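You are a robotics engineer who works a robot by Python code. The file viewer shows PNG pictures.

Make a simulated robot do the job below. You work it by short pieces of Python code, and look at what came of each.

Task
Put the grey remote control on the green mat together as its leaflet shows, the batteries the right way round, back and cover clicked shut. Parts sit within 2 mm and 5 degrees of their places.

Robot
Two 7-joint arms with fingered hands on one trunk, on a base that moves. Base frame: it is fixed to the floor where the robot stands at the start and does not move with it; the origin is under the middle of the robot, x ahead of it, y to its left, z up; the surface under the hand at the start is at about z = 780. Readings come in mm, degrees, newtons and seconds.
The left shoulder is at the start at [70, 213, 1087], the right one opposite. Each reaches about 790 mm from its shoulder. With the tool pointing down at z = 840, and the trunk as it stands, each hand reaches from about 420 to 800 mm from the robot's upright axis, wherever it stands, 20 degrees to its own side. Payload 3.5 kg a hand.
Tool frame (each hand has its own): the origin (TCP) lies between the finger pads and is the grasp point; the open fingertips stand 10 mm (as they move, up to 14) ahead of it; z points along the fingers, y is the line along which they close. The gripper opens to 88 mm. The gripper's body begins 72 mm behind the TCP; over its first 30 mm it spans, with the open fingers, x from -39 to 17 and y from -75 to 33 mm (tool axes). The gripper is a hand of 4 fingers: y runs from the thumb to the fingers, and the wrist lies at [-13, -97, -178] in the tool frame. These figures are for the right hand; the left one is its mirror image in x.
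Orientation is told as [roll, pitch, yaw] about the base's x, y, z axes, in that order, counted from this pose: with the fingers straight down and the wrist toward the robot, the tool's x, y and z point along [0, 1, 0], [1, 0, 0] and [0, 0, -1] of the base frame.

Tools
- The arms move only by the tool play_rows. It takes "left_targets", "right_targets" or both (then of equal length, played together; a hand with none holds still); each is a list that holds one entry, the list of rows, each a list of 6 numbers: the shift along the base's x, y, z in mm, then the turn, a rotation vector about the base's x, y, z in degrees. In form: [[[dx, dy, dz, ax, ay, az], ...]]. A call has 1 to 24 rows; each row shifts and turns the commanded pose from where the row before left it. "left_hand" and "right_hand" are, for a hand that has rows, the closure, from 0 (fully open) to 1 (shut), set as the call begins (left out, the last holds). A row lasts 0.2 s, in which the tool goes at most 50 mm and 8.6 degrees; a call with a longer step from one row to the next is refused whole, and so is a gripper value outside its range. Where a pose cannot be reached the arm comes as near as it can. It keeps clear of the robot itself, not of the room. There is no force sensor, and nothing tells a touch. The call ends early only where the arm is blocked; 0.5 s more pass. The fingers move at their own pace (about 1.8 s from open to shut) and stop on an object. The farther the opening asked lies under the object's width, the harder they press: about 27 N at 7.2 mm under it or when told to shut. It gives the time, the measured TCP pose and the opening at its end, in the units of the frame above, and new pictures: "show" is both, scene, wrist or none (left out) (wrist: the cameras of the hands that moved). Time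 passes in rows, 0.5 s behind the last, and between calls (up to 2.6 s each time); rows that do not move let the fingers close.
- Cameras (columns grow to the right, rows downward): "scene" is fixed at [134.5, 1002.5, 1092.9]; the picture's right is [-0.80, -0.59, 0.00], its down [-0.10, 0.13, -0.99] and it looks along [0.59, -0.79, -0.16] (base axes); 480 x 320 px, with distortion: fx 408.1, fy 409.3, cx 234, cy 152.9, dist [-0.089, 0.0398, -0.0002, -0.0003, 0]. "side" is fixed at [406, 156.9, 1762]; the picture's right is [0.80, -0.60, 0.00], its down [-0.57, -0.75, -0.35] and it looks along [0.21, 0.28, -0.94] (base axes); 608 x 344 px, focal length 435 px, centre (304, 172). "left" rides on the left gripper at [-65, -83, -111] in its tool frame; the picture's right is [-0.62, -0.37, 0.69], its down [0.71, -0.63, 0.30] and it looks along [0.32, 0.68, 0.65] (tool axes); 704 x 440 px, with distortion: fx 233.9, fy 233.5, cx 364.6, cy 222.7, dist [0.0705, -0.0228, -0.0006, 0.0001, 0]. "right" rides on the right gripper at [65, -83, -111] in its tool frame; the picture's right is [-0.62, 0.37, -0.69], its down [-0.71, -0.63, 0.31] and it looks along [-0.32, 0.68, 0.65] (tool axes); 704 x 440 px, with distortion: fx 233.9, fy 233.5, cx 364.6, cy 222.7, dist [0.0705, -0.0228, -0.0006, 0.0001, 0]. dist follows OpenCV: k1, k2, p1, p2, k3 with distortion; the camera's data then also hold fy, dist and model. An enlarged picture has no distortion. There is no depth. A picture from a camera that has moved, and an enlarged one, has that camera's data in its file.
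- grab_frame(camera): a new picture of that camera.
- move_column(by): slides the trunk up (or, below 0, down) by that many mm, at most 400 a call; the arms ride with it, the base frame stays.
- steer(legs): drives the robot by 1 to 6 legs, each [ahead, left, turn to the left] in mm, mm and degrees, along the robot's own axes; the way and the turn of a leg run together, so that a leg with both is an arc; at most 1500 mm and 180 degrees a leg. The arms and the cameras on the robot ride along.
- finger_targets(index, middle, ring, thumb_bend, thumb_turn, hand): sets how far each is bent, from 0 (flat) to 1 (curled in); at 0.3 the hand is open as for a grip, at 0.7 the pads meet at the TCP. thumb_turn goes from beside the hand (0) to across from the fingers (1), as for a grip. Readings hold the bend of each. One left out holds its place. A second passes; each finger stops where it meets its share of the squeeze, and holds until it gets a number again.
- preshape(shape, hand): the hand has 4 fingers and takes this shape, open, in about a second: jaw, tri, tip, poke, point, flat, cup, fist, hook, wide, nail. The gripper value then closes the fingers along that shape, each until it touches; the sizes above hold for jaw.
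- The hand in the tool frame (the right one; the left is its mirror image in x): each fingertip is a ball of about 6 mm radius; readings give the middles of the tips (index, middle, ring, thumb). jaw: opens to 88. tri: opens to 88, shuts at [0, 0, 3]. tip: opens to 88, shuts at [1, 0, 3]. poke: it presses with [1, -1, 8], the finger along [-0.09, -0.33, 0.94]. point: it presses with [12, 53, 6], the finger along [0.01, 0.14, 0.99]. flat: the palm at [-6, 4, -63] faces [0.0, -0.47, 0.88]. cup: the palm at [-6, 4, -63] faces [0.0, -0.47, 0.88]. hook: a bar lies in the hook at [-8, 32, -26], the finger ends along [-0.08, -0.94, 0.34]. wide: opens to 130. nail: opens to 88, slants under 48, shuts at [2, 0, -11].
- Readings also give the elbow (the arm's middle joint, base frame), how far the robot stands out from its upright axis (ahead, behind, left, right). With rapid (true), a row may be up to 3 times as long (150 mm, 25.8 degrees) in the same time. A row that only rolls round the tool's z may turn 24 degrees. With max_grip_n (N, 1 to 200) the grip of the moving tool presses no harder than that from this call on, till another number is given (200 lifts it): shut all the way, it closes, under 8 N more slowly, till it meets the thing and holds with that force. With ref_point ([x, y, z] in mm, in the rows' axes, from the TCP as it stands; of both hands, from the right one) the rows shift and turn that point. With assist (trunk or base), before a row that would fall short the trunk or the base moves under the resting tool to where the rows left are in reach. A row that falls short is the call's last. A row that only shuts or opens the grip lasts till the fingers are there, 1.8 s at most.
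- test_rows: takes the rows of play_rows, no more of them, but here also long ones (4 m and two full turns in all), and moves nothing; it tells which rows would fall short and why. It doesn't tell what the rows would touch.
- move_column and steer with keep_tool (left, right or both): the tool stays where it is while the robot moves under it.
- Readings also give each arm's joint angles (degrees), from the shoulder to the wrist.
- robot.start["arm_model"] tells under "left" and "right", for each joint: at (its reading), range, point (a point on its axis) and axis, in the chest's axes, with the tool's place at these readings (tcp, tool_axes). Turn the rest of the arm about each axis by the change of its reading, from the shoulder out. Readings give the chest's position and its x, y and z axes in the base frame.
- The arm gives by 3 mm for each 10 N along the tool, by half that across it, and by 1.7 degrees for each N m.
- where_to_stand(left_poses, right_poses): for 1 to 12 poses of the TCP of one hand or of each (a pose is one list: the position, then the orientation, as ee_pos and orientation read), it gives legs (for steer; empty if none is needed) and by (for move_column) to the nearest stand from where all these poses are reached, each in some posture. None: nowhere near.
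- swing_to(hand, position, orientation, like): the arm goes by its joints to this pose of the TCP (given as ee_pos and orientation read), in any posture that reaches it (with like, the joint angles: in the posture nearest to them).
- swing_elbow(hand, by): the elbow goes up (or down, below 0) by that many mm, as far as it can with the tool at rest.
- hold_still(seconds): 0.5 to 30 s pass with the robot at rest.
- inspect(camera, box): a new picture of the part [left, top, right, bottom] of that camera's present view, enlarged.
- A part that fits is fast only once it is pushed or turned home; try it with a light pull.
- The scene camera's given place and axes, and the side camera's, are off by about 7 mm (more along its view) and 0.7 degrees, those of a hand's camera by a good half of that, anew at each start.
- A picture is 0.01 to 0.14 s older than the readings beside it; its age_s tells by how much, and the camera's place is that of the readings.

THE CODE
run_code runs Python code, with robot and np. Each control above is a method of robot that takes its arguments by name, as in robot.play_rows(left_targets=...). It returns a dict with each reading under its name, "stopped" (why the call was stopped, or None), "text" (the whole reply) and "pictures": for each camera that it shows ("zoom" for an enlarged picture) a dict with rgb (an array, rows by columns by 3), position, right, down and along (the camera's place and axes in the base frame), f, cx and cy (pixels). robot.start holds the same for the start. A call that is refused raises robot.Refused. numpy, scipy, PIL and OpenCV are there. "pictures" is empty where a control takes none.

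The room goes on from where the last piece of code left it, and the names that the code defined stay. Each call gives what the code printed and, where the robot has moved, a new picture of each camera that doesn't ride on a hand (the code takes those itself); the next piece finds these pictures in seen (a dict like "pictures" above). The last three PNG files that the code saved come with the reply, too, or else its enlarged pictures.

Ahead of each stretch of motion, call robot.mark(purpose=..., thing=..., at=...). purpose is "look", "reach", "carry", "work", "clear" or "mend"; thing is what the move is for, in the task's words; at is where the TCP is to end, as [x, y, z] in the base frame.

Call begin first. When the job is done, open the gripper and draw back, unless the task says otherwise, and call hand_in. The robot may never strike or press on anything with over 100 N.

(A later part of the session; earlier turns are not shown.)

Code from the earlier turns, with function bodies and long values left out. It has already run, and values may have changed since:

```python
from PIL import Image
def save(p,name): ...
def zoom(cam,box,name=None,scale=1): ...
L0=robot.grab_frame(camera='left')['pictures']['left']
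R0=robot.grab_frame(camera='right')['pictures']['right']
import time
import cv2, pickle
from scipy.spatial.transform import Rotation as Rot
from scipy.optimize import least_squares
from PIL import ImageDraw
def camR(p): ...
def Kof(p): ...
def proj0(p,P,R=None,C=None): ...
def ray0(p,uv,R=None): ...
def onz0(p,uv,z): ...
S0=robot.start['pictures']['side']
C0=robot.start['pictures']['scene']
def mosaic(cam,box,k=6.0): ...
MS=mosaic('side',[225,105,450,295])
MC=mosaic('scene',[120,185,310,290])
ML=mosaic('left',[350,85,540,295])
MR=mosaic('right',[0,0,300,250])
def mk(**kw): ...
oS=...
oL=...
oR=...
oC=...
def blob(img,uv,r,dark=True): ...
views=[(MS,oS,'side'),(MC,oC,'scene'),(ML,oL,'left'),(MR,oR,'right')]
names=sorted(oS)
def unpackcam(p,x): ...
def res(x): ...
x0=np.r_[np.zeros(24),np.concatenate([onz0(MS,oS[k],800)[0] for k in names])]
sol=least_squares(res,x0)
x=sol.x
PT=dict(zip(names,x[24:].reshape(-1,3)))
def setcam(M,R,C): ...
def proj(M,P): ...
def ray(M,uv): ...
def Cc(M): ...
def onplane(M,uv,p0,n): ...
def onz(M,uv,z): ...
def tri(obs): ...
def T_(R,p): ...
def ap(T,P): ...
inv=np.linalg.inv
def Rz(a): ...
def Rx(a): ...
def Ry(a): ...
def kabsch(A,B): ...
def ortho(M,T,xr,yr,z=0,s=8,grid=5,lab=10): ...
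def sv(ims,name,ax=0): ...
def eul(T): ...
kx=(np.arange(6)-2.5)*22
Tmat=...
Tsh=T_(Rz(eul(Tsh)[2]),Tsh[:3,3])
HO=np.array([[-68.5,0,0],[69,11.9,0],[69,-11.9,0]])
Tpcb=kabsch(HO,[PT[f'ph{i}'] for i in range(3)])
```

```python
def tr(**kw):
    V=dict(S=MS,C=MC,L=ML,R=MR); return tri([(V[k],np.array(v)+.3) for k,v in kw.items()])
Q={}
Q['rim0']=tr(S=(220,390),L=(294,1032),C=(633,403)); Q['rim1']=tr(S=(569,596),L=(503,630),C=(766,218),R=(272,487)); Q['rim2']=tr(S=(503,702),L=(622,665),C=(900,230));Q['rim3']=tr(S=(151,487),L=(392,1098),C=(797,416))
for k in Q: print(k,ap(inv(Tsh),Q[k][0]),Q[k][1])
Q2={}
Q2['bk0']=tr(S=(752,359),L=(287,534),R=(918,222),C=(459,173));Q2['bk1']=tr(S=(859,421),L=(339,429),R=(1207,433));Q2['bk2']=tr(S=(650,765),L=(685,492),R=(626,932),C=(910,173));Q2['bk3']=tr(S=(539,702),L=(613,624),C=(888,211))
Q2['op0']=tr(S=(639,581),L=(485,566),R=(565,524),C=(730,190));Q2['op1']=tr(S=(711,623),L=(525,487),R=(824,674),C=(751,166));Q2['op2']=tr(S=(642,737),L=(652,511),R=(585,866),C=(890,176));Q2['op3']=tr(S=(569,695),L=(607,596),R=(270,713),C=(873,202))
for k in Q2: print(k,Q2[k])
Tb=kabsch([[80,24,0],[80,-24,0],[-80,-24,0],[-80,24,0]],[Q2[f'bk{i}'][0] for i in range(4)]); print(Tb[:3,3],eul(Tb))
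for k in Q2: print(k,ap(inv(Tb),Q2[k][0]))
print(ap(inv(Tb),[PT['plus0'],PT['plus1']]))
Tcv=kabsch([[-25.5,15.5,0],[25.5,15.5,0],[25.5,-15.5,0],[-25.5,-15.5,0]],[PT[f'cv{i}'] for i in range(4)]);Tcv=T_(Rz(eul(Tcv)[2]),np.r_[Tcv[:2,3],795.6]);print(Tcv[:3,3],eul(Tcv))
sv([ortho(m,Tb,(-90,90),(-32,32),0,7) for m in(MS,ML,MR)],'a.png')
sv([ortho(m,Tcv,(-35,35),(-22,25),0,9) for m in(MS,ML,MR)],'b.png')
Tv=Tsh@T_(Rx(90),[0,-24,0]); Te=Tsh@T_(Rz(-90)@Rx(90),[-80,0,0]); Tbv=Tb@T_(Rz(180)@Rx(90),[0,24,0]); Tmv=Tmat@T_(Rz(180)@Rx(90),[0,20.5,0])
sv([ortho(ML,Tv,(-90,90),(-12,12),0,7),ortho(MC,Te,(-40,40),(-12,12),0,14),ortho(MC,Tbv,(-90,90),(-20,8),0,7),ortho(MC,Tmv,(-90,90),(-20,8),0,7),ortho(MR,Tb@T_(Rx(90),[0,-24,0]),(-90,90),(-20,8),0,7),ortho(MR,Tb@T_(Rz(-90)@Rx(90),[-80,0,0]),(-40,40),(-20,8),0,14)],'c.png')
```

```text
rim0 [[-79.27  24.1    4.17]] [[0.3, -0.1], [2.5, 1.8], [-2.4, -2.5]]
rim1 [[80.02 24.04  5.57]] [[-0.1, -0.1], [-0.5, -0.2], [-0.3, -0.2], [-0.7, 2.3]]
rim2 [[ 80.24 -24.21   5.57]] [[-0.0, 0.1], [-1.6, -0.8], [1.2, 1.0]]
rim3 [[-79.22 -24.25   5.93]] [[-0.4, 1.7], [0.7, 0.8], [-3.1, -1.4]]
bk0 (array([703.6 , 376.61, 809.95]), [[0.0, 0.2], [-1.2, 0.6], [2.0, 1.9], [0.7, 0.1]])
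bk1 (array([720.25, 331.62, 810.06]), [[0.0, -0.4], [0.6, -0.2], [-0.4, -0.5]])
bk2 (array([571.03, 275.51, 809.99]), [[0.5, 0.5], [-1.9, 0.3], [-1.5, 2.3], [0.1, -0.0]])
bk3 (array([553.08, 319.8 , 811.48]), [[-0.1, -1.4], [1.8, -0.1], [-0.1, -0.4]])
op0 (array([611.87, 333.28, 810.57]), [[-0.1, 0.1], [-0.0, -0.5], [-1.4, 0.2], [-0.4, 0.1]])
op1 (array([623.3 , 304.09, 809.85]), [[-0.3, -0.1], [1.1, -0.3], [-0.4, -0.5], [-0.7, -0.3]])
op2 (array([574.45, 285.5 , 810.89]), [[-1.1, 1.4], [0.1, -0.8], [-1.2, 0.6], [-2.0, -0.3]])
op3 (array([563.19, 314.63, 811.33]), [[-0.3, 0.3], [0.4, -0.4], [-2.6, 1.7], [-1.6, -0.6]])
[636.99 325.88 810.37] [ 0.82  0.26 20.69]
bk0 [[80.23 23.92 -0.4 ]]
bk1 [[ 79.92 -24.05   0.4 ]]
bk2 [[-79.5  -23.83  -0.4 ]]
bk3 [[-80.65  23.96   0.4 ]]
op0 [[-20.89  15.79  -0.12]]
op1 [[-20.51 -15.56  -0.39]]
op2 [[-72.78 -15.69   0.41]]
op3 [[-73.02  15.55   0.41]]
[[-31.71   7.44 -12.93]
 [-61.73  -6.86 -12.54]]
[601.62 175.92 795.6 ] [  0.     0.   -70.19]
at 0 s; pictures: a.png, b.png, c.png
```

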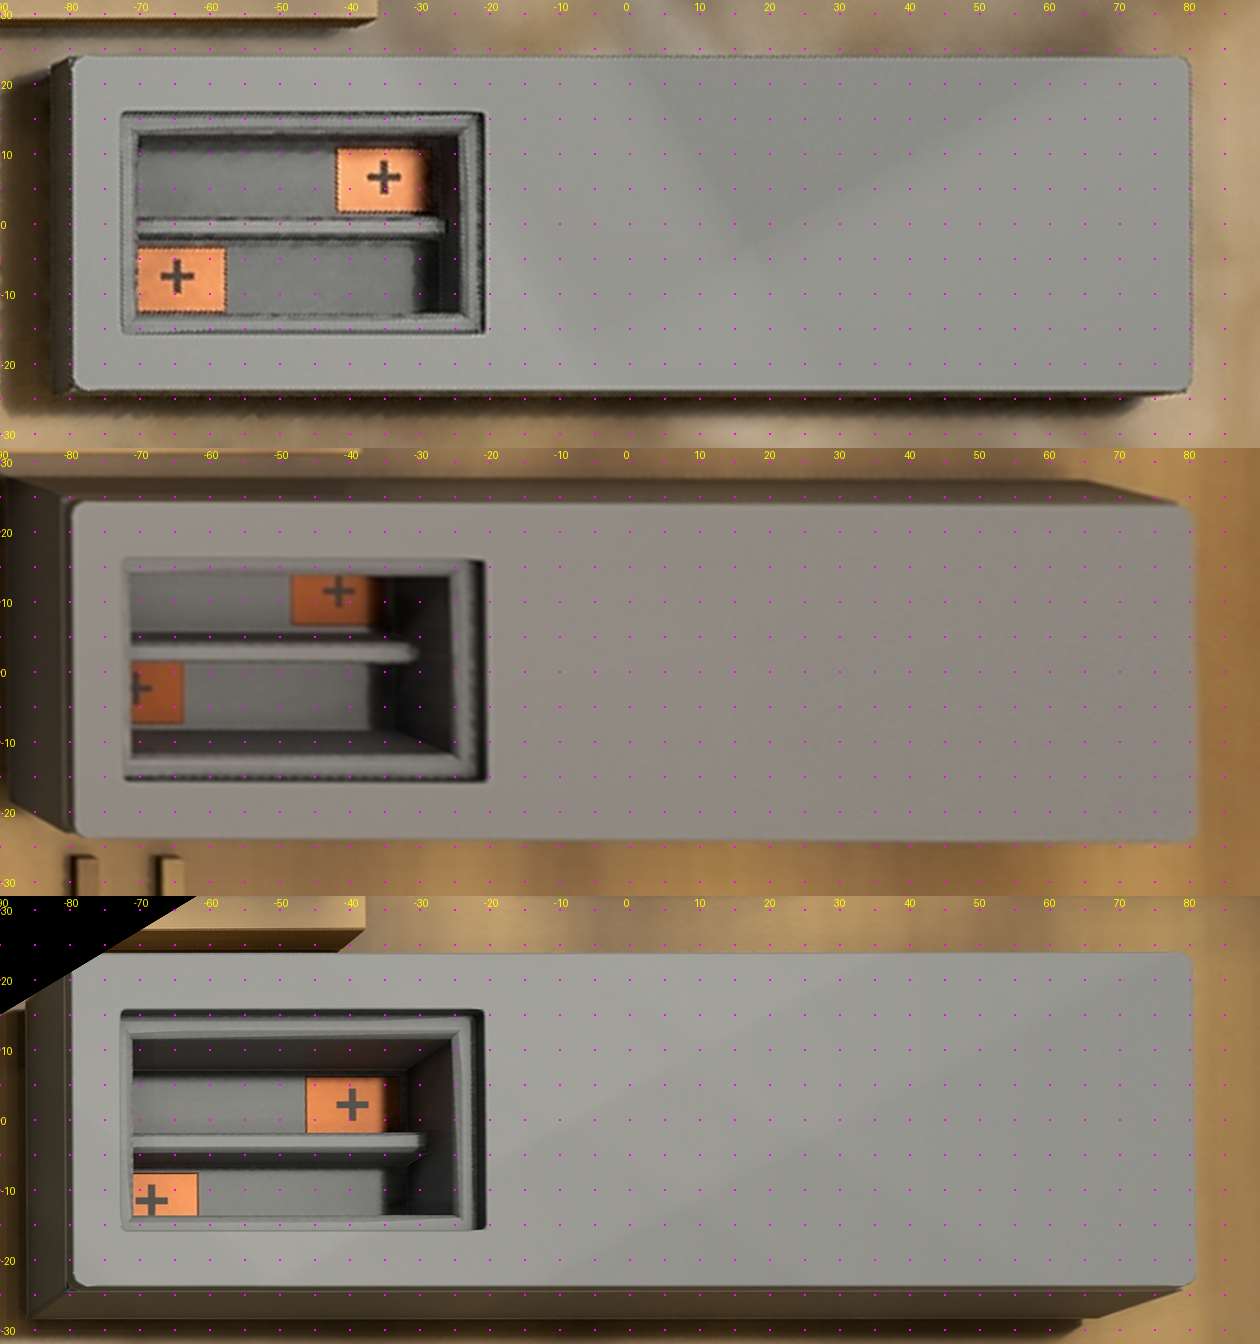

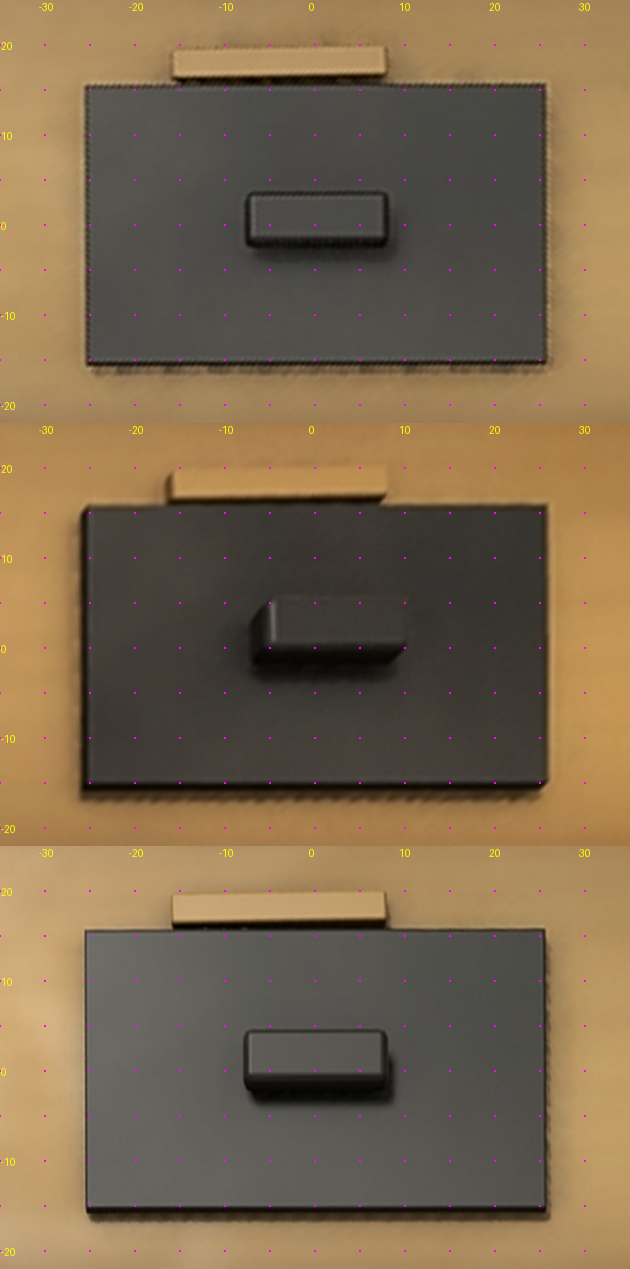

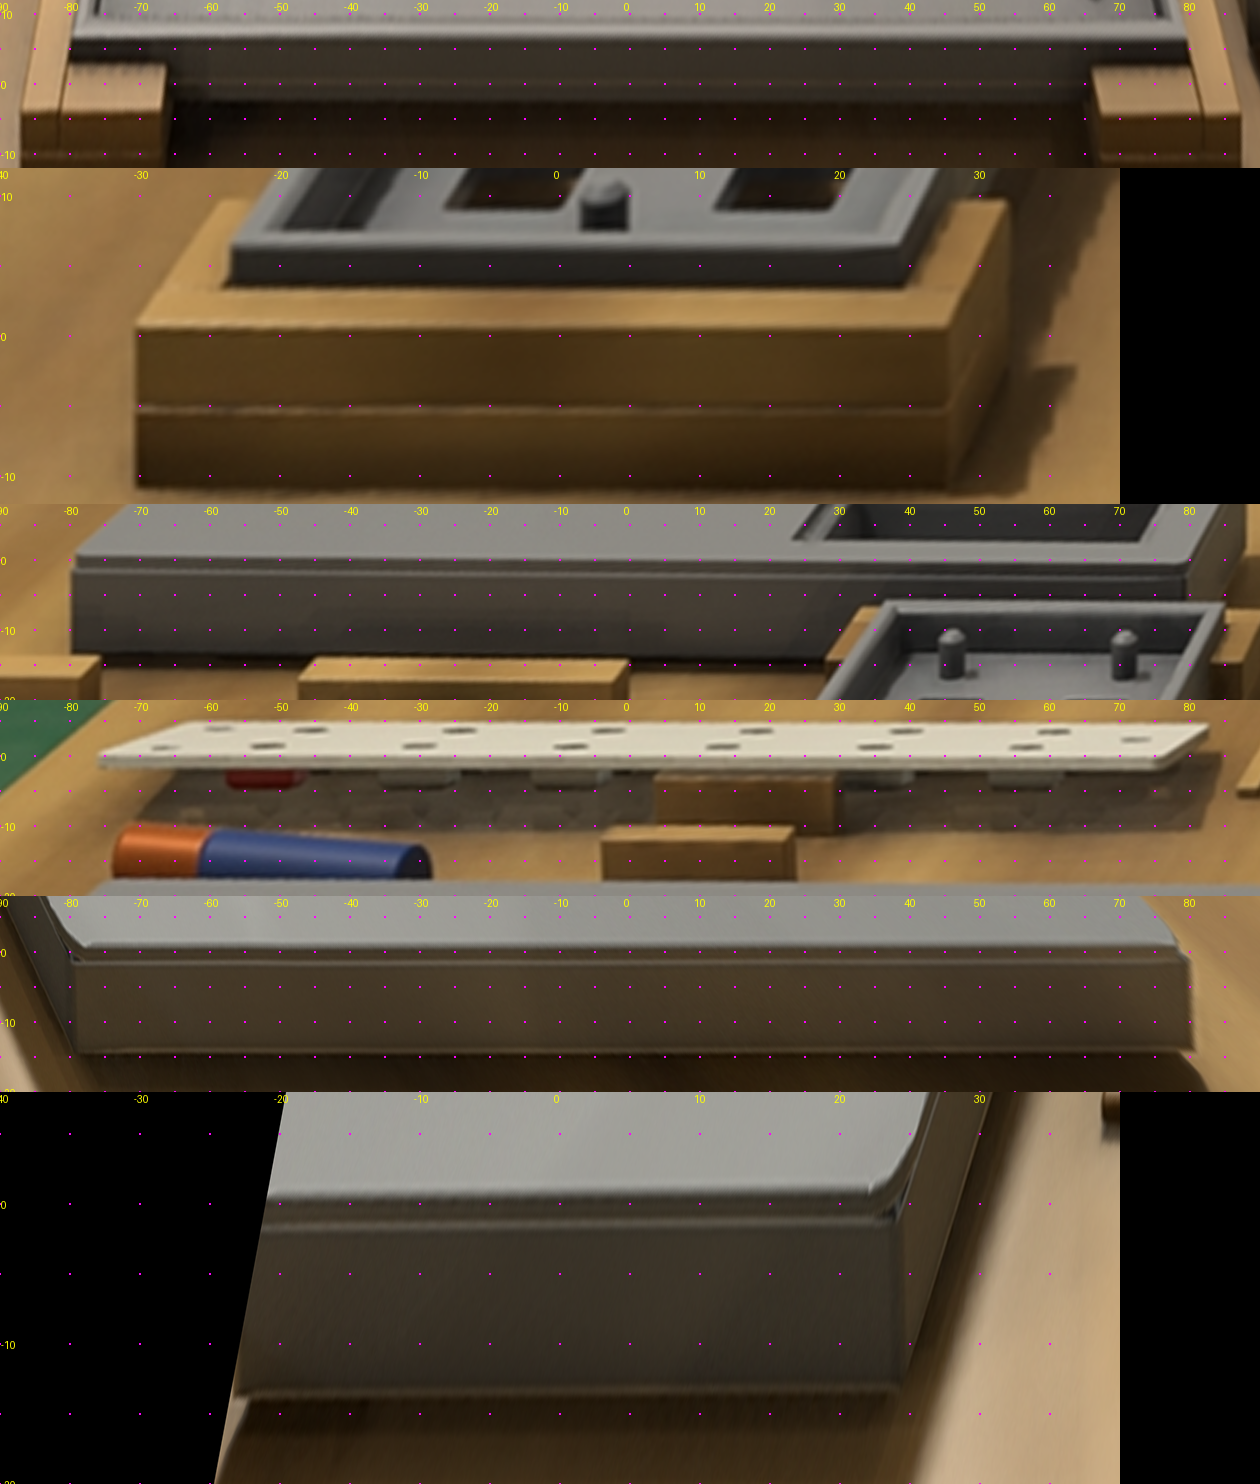

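```python
zb=793.5
b1m=onz(MS,[458.5,186.5],zb+5.25)[0]; b1p=onz(MS,[566,194],zb+5.25)[0]
b2m=onz(MS,[894,535],zb+5.25)[0]; b2p=onz(MS,[966,460],zb+5.25)[0]
def batT(m,p):
    d=p-m; return T_(Rz(np.degrees(np.arctan2(d[1],d[0]))),(m+p)/2)
Tb1=batT(b1m,b1p);Tb2=batT(b2m,b2p); print(Tb1[:3,3],eul(Tb1),np.linalg.norm(b1p-b1m),Tb2[:3,3],eul(Tb2),np.linalg.norm(b2p-b2m))
sv([ortho(m,Tb1,(-35,35),(-15,15),0,9) for m in(MS,ML)]+[ortho(m,Tb2,(-35,35),(-15,15),0,9) for m in(MS,ML,MR)],'a.png')
AM=robot.start['arm_model']
R0t=np.array([[0,1,0],[1,0,0],[0,0,-1.]]).T
def Rtool(o): return Rot.from_euler('xyz',o,degrees=True).as_matrix()@R0t
def ori(R): return Rot.from_matrix(R@R0t.T).as_euler('xyz',degrees=True)
def Ttool(r,h): return T_(Rtool(r[h+'_orientation']),r[h+'_ee_pos'])
def fk(h,q,full=False):
    m=AM[h];T=np.eye(4);ax=[];pt=[]
    for i in range(7):
        a=np.array(m['axis'][i]);a=a/np.linalg.norm(a);p=np.array(m['point'][i])
        ax.append(T[:3,:3]@a);pt.append(T[:3,:3]@p+T[:3,3])
        R=cv2.Rodrigues(a*np.radians(q[i]-m['at'][i]))[0];T=T@T_(R,p-R@p)
    U,_,Vt=np.linalg.svd(np.array(m['tool_axes']).T)
    T=T@T_(U@Vt,m['tcp'])
    return (T,np.array(ax),np.array(pt)) if full else T
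def ik(h,Tc,q0,it=60):
    lo,hi=np.array(AM[h]['range']).T;q=np.array(q0,float);mid=(lo+hi)/2
    for k in range(it):
        T,ax,pt=fk(h,q,True)
        e=np.r_[(Tc[:3,3]-T[:3,3])/300,cv2.Rodrigues(Tc[:3,:3]@T[:3,:3].T)[0].ravel()]
        J=np.r_[np.cross(ax,T[:3,3]-pt).T/300,ax.T]
        Jp=J.T@np.linalg.inv(J@J.T+1e-4*np.eye(6))
        s=(q-mid)/((hi-lo)/2); g=-s**5
        dq=Jp@e+(np.eye(7)-Jp@J)@g*(0.25 if k<it-6 else 0)
        dq*=min(1,0.3/max(1e-9,abs(dq).max())); q=np.clip(q+np.degrees(dq),lo,hi)
    return q,np.linalg.norm(e)*300,np.minimum(q-lo,hi-q).min(),pt[3]
print(onz(S0,[[184,183],[386,338]],782)@Rz(20.75))
poses={'right':[[705,230,803,0,0,111],[537,412,815,0,0,21],[637,326,805,0,0,111],[602,176,800,0,0,20],[520,455,830,0,0,21],[675,495,800,0,0,51],[628,424,805,0,0,118],[551,374,815,0,0,111],[537,412,900,0,0,21]],'left':[[725,290,800,0,0,-80],[514,453,830,0,0,21],[628,424,805,0,0,-62],[551,374,815,0,0,-69],[675,495,800,0,0,51]]}
print(robot.where_to_stand(right_poses=poses['right'])['text'])
print(robot.where_to_stand(left_poses=poses['left'])['text'])
print(robot.where_to_stand(left_poses=poses['left'][:2],right_poses=poses['right'])['text'])
```

```text
[676.75 495.29 798.75] [  0.     0.   -41.96] 43.799425803315756 [725.45 292.86 798.75] [0.   0.   8.16] 42.69477371105211
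[[ 567.48  423.37  782.  ]
 [ 519.61 -147.88  782.  ]]
legs: [[225.0, 300.0, 0.0]]
by: 0.0
legs: [[225.0, 0.0, 0.0]]
by: 0.0
legs: [[225.0, 225.0, 0.0], [0.0, 0.0, 15.0]]
by: 100.0
at 0 s; pictures: scene, side, a.png
```

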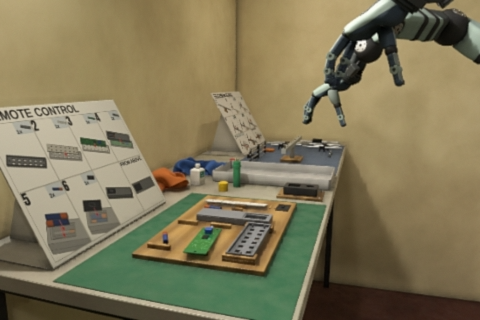

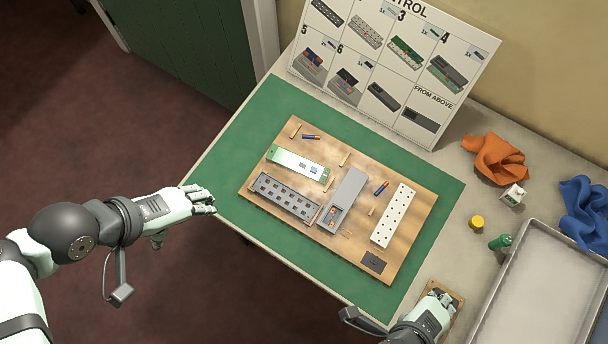

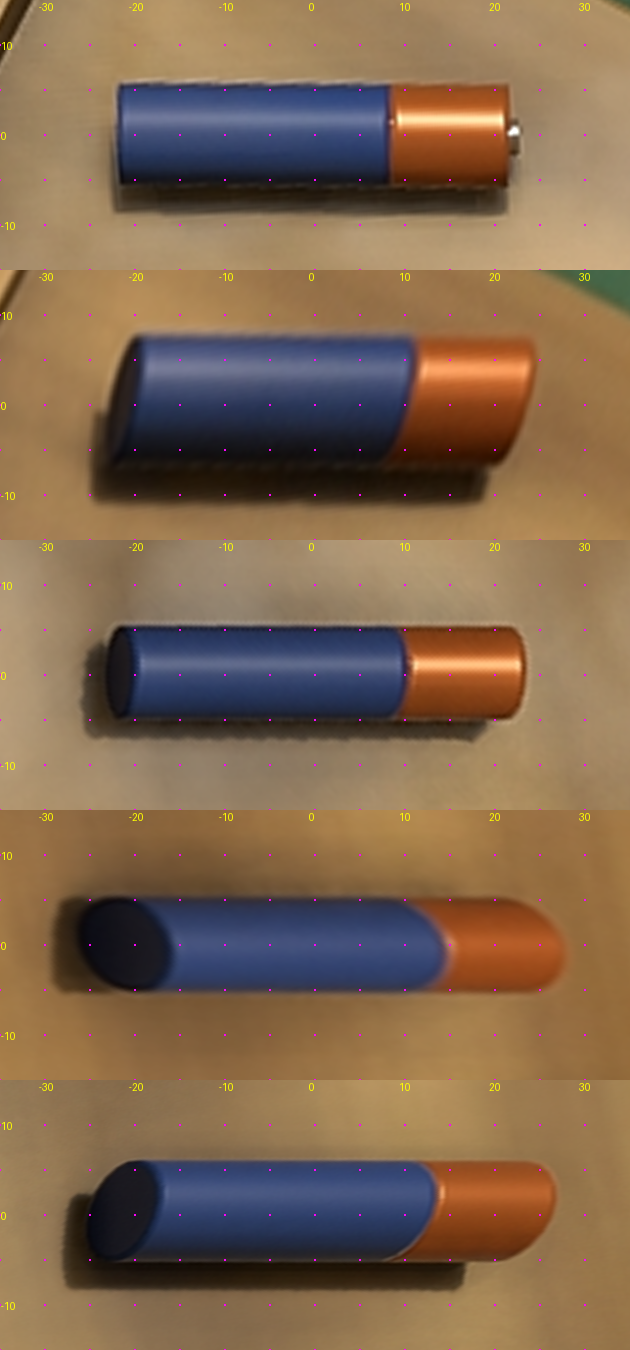

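```python
print(onz(S0,[[218,214],[386,339]],782)@Rz(20.75))
def Tchest(X,Y,hd,dz): 
    p=Rz(20.75)@np.array([X,Y,0]); return T_(Rz(hd),[p[0],p[1],1086+dz])
need={'right':[[705,230,803,0,10,111],[537,412,815,0,0,21],[637,326,805,0,0,111],[602,176,800,0,0,20],[520,455,830,0,0,21],[677,495,800,0,0,48],[628,424,805,0,0,28]],'left':[[725,293,800,0,0,-82],[514,453,830,0,0,21],[677,495,800,0,0,48],[628,424,805,0,0,28],[628,424,805,0,0,-62],[551,374,815,0,0,-69]]}
seed={'right':[40,20,20,80,30,0,0],'left':[40,20,-20,80,-30,0,0]}
def evalstand(X,Y,hd,dz,show=False):
    Tc=Tchest(X,Y,hd,dz);out=[]
    for h in need:
        for p in need[h]:
            Tt=inv(Tc)@T_(Rtool(p[3:]),p[:3]); best=None
            for s in(seed[h],AM[h]['at']):
                q,e,m,el=ik(h,Tt,s,40); sc=m if e<1.5 else -e
                if best is None or sc>best[0]: best=(sc,q,el)
            out.append(best[0])
            if show: print(h,p,round(best[0]),best[1].round(),best[2].round())
    return np.array(out)
t0=time.time()
for X in(150,220):
  for Y in(100,180,260):
    for hd in(0,20.75):
      for dz in(50,150):
        print(X,Y,hd,dz,evalstand(X,Y,hd,dz).round().astype(int))
print(time.time()-t0)
```

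```text
[[ 549.03  310.02  782.  ]
 [ 517.88 -148.81  782.  ]]
150 100 0 50 [ -49  -90  -53   30 -177 -357 -135   29   11   28   32   38   40]
150 100 0 150 [ -80  -79  -70   29 -162 -346 -275  -21   24   28   32   36   39]
150 100 20.75 50 [ 35   9  33  28   2 -72  15 -67  27  14  24  26  27]
150 100 20.75 150 [ 21  13  25  41   7 -79  11 -99  33   8  22  27  25]
150 180 0 50 [ -48    5  -20   43  -38 -231  -34  -13   15   24   29   36   34]
150 180 0 150 [ -78    7  -57   39    0 -229 -192  -48   28   23   28   35   33]
150 180 20.75 50 [ 42  21  42  27  14  13  28 -93  28   1  16  18  23]
150 180 20.75 150 [   9   24   35   40   18  -16   25 -126   28  -67   13   13   20]
150 260 0 50 [ -58   17  -21   48   10 -112   12  -53   25   17   22   29   30]
150 260 0 150 [ -86   18  -55   47   12 -119    3  -84   29   13   21   28   28]
150 260 20.75 50 [  38   33   49   30   26   29   41 -143   19 -152    2   10   16]
150 260 20.75 150 [ -17   36   40   43   29   18   37 -167   20 -110  -97  -25   12]
220 100 0 50 [  11  -80   10   31 -172 -280  -42   30  -20   31   23   39   23]
220 100 0 150 [  -9    2    1   34  -69 -337  -62   30   13   31   34   38   37]
220 100 20.75 50 [ 46   4  42  13 -17  11  17  10  13  22  27  28  30]
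220 100 20.75 150 [ 39  11  35  28   6 -24  18 -36  26  20  26  26  28]
220 180 0 50 [  18    4   19   29  -33 -134   10   23    3   27   29   35   26]
220 180 0 150 [  -9   12   12   42    6 -249    9   24   18   26   29   35   34]
220 180 20.75 50 [ 53  15  52  12   8  26  30 -39  20  13  18  23  27]
220 180 20.75 150 [ 46  20  44  26  13  21  30 -65  27  10  19  20  25]
220 260 0 50 [23 17 26 31  9  6 21 17 13 20 21 30 32]
220 260 0 150 [-23  22  19  44  16 -96  20 -31  21  19  22  29  31]
220 260 20.75 50 [  52   23   56   16   20   39   40 -117   13  -19    7   18   22]
220 260 20.75 150 [  52   31   52   30   23   33   41 -134   16 -133    8   13   19]
17.451514959335327
at 0 s; pictures: none, as the robot has not moved
```

```python
print(onz(MS,[[20,717],[620,1112]],781)@Rz(20.75))
need['left']=need['left'][:2]+need['left'][3:]
for X in(230,260):
  for Y in(160,200,240):
    for hd in(5,10,15):
      for dz in(40,100):
        print(X,Y,hd,dz,evalstand(X,Y,hd,dz).round().astype(int))
evalstand(240,200,10,80,True)
```

```text
[[526.42 273.07 781.  ]
 [521.37   1.63 781.  ]]
230 160 5 40 [ 27   3  27  21 -38 -25  12  21   2  28  33  26]
230 160 5 100 [ 24   7  24  28  -6 -91  13  20  10  28  33  33]
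230 160 10 40 [ 35   6  35  17 -10   8  17  16   6  26  31  30]
230 160 10 100 [32  8 31 24  1  4 18 16 13 26 31 32]
230 160 15 40 [44  8 42 13  2 16 21 11 10 23 28 31]
230 160 15 100 [ 40  10  38  21   3  14  22 -17  17  24  28  30]
230 200 5 40 [30  9 31 21  2  7 18 17  6 24 31 29]
230 200 5 100 [27 12 28 28  4  3 19 17 14 24 31 32]
230 200 10 40 [38 12 39 17  5 16 23 12 10 21 29 31]
230 200 10 100 [ 35  14  35  25   6  13  24 -16  18  22  28  30]
230 200 15 40 [46 14 47 14  7 23 28 -7 14 18 27 30]
230 200 15 100 [ 43  16  43  21   8  21  28 -27  22  19  26  28]
230 240 5 40 [33 16 35 23  8 14 24 13 11 20 30 32]
230 240 5 100 [ 30  19  31  30  10  11  24 -10  19  20  29  31]
230 240 10 40 [ 41  18  43  19  11  22  29 -10  16  17  27  30]
230 240 10 100 [ 38  20  39  26  12  20  29 -29  18  17  26  29]
230 240 15 40 [ 49  20  51  15  13  29  34 -36  17  13  25  28]
230 240 15 100 [ 46  22  47  23  14  27  34 -50  17  14  23  26]
260 160 5 40 [ 32   1  31  15 -52   5  13  22 -34  25  34  19]
260 160 5 100 [ 29   4  28  22 -31   3  15  20   5  26  34  26]
260 160 10 40 [ 40   3  39  11 -27  13  17  17   0  24  32  23]
260 160 10 100 [ 37   5  35  19 -14  11  19  15   9  24  32  30]
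260 160 15 40 [48  5 46  7 -7 19 20 12  4 22 30 27]
260 160 15 100 [45  6 42 15  0 18 22 10 12 22 29 31]
260 200 5 40 [35  7 36 15 -3 13 19 18  1 22 32 22]
260 200 5 100 [32  9 32 23  2 11 21 16  9 22 32 29]
260 200 10 40 [43  9 43 11  2 19 23 13  5 19 30 26]
260 200 10 100 [40 10 39 19  3 18 25 11 13 20 30 31]
260 200 15 40 [51 10 50  8  4 26 27  7  9 17 28 31]
260 200 15 100 [48 12 47 16  5 24 28  3 16 17 27 30]
260 240 5 40 [37 13 39 17  6 19 25 13  7 18 31 26]
260 240 5 100 [34 16 35 24  7 17 26 11 12 18 30 32]
260 240 10 40 [45 15 47 13  8 25 30  7 11 15 29 31]
260 240 10 100 [42 17 43 20  9 24 30 -3 12 15 28 30]
260 240 15 40 [ 52  16  51  10  10  32  34 -59  13  12  27  29]
260 240 15 100 [ 50  17  51  17  10  30  35 -41  11  13  25  28]
right [705, 230, 803, 0, 10, 111] 38 [ 100.   15.   29.   67.    8.  -43. -113.] [ 356. -276.   26.]
right [537, 412, 815, 0, 0, 21] 12 [ 96. -11.  59. 103.  66.  37.  14.] [ 352. -133.   18.]
right [637, 326, 805, 0, 0, 111] 38 [  97.   15.   41.   78.    8.  -33. -109.] [ 358. -271.   16.]
right [602, 176, 800, 0, 0, 20] 20 [ 95.  47.  49. 124.  31.  47. -43.] [ 286. -414.    0.]
right [520, 455, 830, 0, 0, 21] 4 [ 97. -19.  63.  96.  70.  32.  16.] [338. -96.  20.]
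right [677, 495, 800, 0, 0, 48] 16 [ 82.  -7.  68.  57.  35.  13. -63.] [ 353. -150.  -48.]
right [628, 424, 805, 0, 0, 28] 24 [ 89.   1.  65.  87.  49.  34. -26.] [ 362. -192.  -19.]
left [725, 293, 800, 0, 0, -82] 11 [ 83. -12.  26.  30. -15. -48. -73.] [348. 139. -60.]
left [514, 453, 830, 0, 0, 21] 13 [112.  -2.  37. 131.  62.  39.  50.] [348. 181.  90.]
left [628, 424, 805, 0, 0, 28] 21 [103.  -2.  43.  98.  58.  26.  29.] [358. 181.  47.]
left [628, 424, 805, 0, 0, -62] 29 [109.   6.  10.  91. -25.  -7. -70.] [354. 238.  70.]
left [551, 374, 815, 0, 0, -69] 31 [113.   8.  18. 109. -17.   2. -80.] [348. 245.  90.]
at 0 s; pictures: none, as the robot has not moved
```

```python
print(onz(L0,[[523,330],[523,338]],0)@Rz(20.75), onz(S0,[[248,247]],0)@Rz(20.75), onz(C0,[[327,286]],0)@Rz(20.75))
zl=zoom('left',[420,270,580,400],'a.png',1.5)
zoom('side',[0,150,304,344],'b.png',1.5)
for st in[(200,200,5,0),(200,200,10,0),(200,200,10,60),(215,215,8,30),(215,215,12,30),(225,200,12,60),(225,180,15,60),(240,180,18,80),(245,170,20.75,80)]: print(st,evalstand(*st).round().astype(int))
```

```text
[[586.72 367.19   0.  ]
 [574.84 394.32   0.  ]] [[592.92 370.57   0.  ]] [[  549.23 -1253.27     0.  ]]
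(200, 200, 5, 0) [26 10 28 25  3 -4 16 18  8 26 31 32]
(200, 200, 10, 0) [35 14 36 20  7 11 22 -3 12 23 28 31]
(200, 200, 10, 60) [ 33  15  33  26   7   8  22 -20  18  22  28  30]
(215, 215, 8, 30) [34 14 35 22  7 13 23 12 12 22 29 31]
(215, 215, 12, 30) [ 40  16  42  18   9  19  27 -15  16  19  27  30]
(225, 200, 12, 60) [40 13 40 19  6 17 25 -5 15 20 28 30]
(225, 180, 15, 60) [43 12 43 16  5 18 25 -9 15 21 27 30]
(240, 180, 18, 80) [ 49  12  48  14   5  24  27 -15  17  19  26  29]
(245, 170, 20.75, 80) [ 54  11  52  11   5  26  28 -17  18  18  25  28]
at 0 s; pictures: a.png, b.png
```

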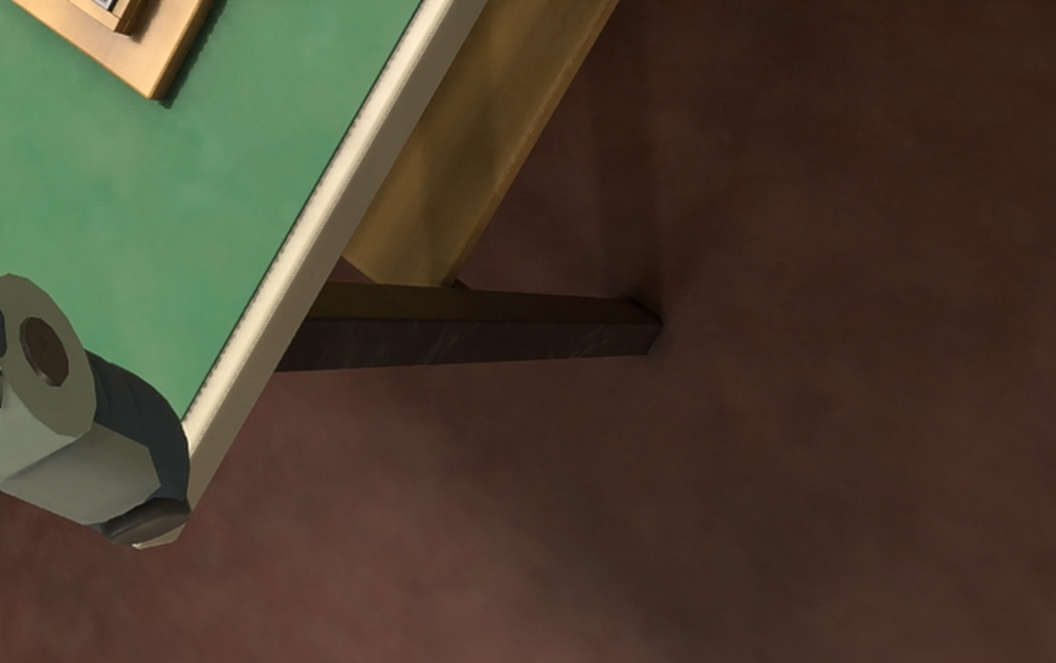

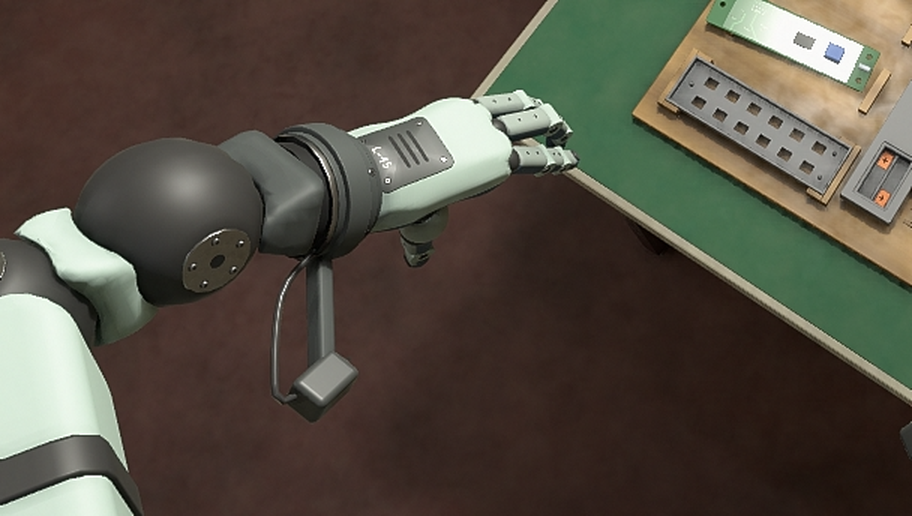

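```python
st0=robot.start
FR=mosaic('right',[280,185,450,380]); FL=mosaic('left',[280,185,450,390])
def circ(M,P,r,n=60):
    d=P-Cc(M);L=np.linalg.norm(d);d/=L;a=np.cross(d,[0.3,0.2,1]);a/=np.linalg.norm(a);b=np.cross(d,a);t=np.linspace(0,2*np.pi,n)
    return proj(M,P+(np.outer(np.cos(t),a)+np.outer(np.sin(t),b))*r*L/np.sqrt(L*L-r*r))
def draw(M,polys,col=(255,0,255),img=None):
    im=(M['rgb'] if img is None else img).copy()
    for q in polys: cv2.polylines(im,[np.round((np.array(q)-0.5)*16).astype(np.int32)],False,col,1,cv2.LINE_AA,4)
    return im
def gam(im,g=0.6): return (255*(im/255.)**g).astype(np.uint8)
for F,M,h,nm in((FR,MR,'right','a.png'),(FL,ML,'left','b.png')):
    tips=ap(Ttool(st0,h),st0[h+'_fingertips'])
    im=draw(F,[circ(F,t,6) for t in tips],(0,255,255),gam(F['rgb']))
    setcam(F,M['R'],M['C']); im=draw(F,[circ(F,t,6) for t in tips],img=im); sv(im,nm)
    print(h,ap(inv(Ttool(st0,h)),M['position']),camR(M)@Ttool(st0,h)[:3,:3])
```

```text
right [[  65.8   -84.2  -113.77]] [[-0.62  0.37 -0.69]
 [-0.71 -0.63  0.3 ]
 [-0.33  0.68  0.65]]
left [[ -67.74  -84.21 -111.82]] [[-0.62 -0.37  0.69]
 [ 0.72 -0.63  0.3 ]
 [ 0.32  0.68  0.65]]
at 0 s; pictures: a.png, b.png
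```

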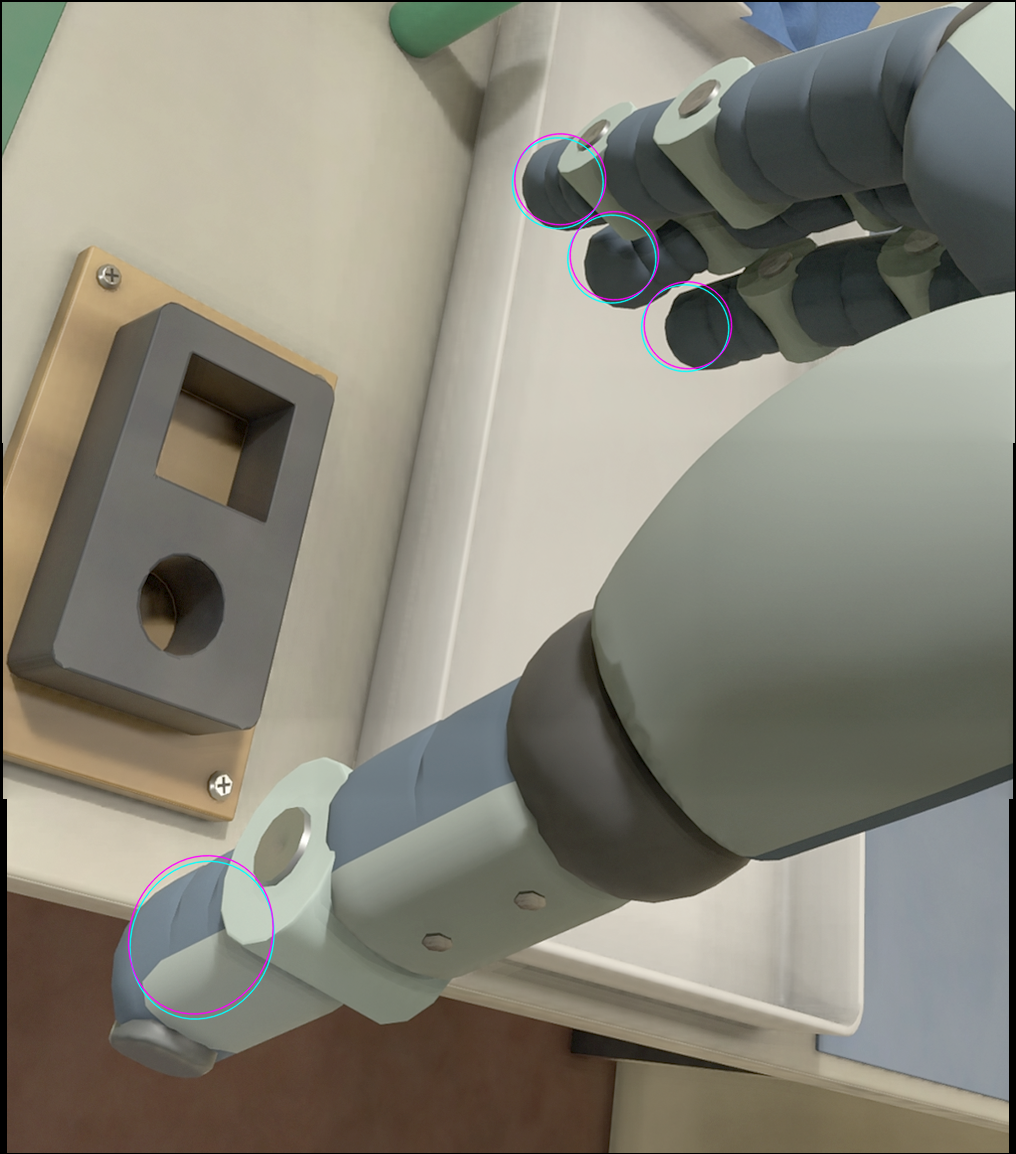

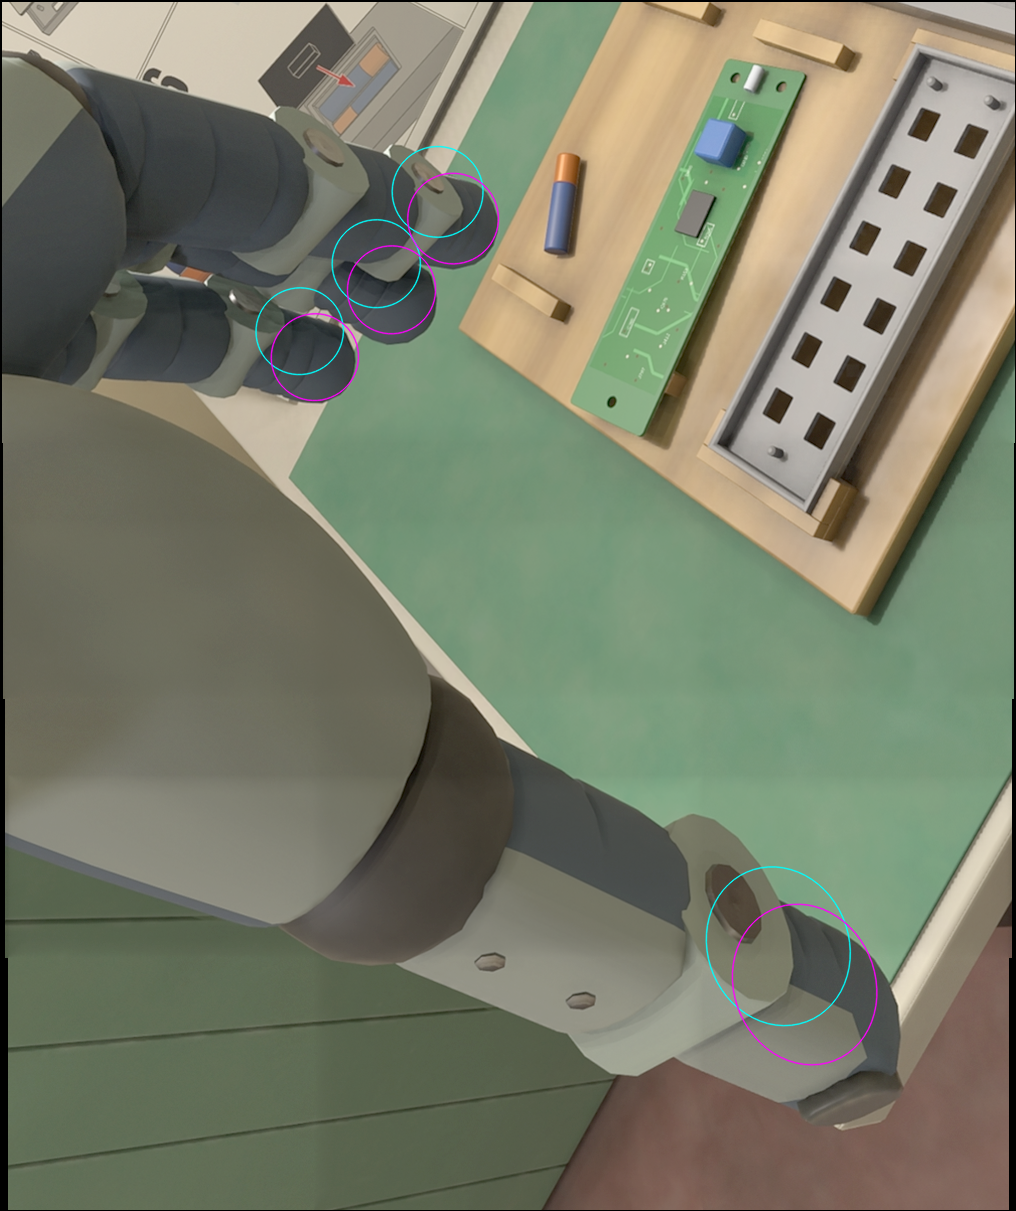

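```python
LOG=[]
def show(r,h='right'):
    LOG.append({k:v for k,v in r.items() if k not in('pictures',)})
    globals()['last']=r
    print('stopped',r.get('stopped'),'t',r.get('time'),h,r[h+'_ee_pos'],r[h+'_orientation'],'open',r[h+'_opening'],'bend',r[h+'_bend'],'\n tips',np.array(r[h+'_fingertips']).tolist(),'\n q',r[h+'_joint angles'],'chest',r['chest position'])
robot.mark(purpose='reach',thing='key mat of the remote control',at=[668,420,993])
r=robot.steer(legs=[[144,268,8]]); print(r['text']); show(r)
```

```text
time: 2.7
left_ee_pos: [414.7, 709.2, 1095.3]
left_orientation: [0.0, 0.1, 8.1]
left_opening: 87.3
left_shape: jaw
left_bend: [0.3, 0.3, 0.3, 0.3, 0.97]
left_fingertips: [[-5.0, 49.4, 2.0], [9.2, 50.6, 2.8], [23.7, 50.8, 0.1], [0.5, -49.3, 0.7]]
left_joint angles: [163.0, -12.9, -79.2, 123.4, -67.9, -27.8, -22.5]
left_elbow: [262.1, 469.0, 1363.3]
right_ee_pos: [669.2, 418.3, 995.2]
right_orientation: [0.0, 0.0, 8.0]
right_opening: 87.7
right_shape: jaw
right_bend: [0.3, 0.3, 0.3, 0.3, 0.97]
right_fingertips: [[5.1, 49.1, 1.4], [-8.8, 49.5, 3.1], [-23.2, 49.4, 0.9], [-0.5, -50.1, 1.1]]
right_joint angles: [122.6, -7.1, 74.0, 70.2, 74.0, -1.0, -12.0]
right_elbow: [462.0, 171.3, 1238.2]
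trunk travel left (down, up): [-650.0, 190.0]
robot x, y, heading: [123.8, 278.3, 7.9]
stands out: [622.0, 265.0, 450.0, 271.0]
chest position: [128.1, 277.5, 1086.4]
chest axes: [[0.9903, 0.1386, -0.0027], [-0.1386, 0.9903, -0.0011], [0.0026, 0.0015, 1.0]]
stopped None t 2.7 right [669.2, 418.3, 995.2] [0.0, 0.0, 8.0] open 87.7 bend [0.3, 0.3, 0.3, 0.3, 0.97] 
 tips [[5.1, 49.1, 1.4], [-8.8, 49.5, 3.1], [-23.2, 49.4, 0.9], [-0.5, -50.1, 1.1]] 
 q [122.6, -7.1, 74.0, 70.2, 74.0, -1.0, -12.0] chest [128.1, 277.5, 1086.4]
at 3 s; pictures: scene, side
```

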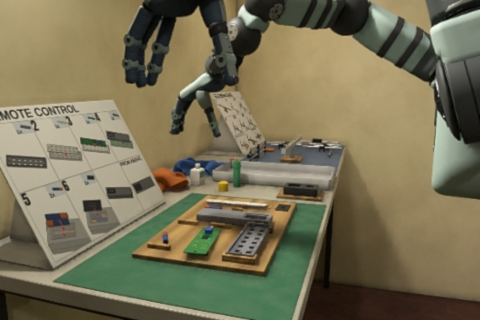

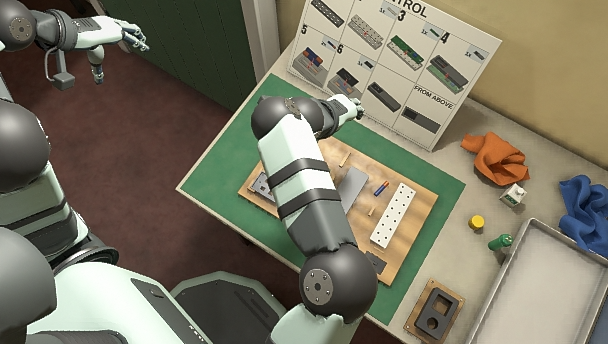

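```python
st1=r
g=robot.grab_frame(camera='right'); R1=g['pictures']['right']; print(g['text']); L1=robot.grab_frame(camera='left')['pictures']['left']
np.set_printoptions(precision=4)
for st,p,h in((st0,R0,'right'),(st1,R1,'right'),(st0,L0,'left'),(st1,L1,'left')):
    T=Ttool(st,h); print(h,ap(inv(T),p['position']),(camR(p)@T[:3,:3]).ravel())
    Tc=T_(np.array(st['chest axes']).T,st['chest position']); Tf=Tc@fk(h,st[h+'_joint angles']); print('   fk',Tf[:3,3]-T[:3,3],ap(inv(Tf),p['position']))
np.set_printoptions(precision=2)
Image.fromarray(R1['rgb']).resize((1408,880),Image.LANCZOS).save('a.png');Image.fromarray(L1['rgb']).resize((1408,880),Image.LANCZOS).save('b.png')
```

```text
taken
right [[  65.8015  -84.1985 -113.7682]] [-0.6209  0.3673 -0.6926 -0.7134 -0.631   0.3049 -0.325   0.6834  0.6538]
   fk [-3.4859 -1.7786  3.1601] [[  67.6707  -80.366  -110.8128]]
right [[  66.1253  -82.5    -111.    ]] [-0.6189  0.3698 -0.6929 -0.7146 -0.6313  0.3014 -0.326   0.6817  0.655 ]
   fk [-3.5567 -0.7245  1.6676] [[  66.2648  -78.7944 -109.4512]]
left [[ -67.7442  -84.2134 -111.8174]] [-0.6178 -0.3691  0.6943  0.7162 -0.6286  0.3031  0.3246  0.6845  0.6527]
   fk [-4.1399 -2.2647  1.1132] [[ -65.1508  -79.4051 -111.3894]]
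left [[ -65.5789  -84.4751 -111.1527]] [-0.621  -0.3698  0.6911  0.715  -0.6285  0.3061  0.3212  0.6842  0.6547]
   fk [-4.0721 -0.9579  0.6497] [[ -65.6294  -79.9896 -110.5014]]
at 3 s; pictures: a.png, b.png
```

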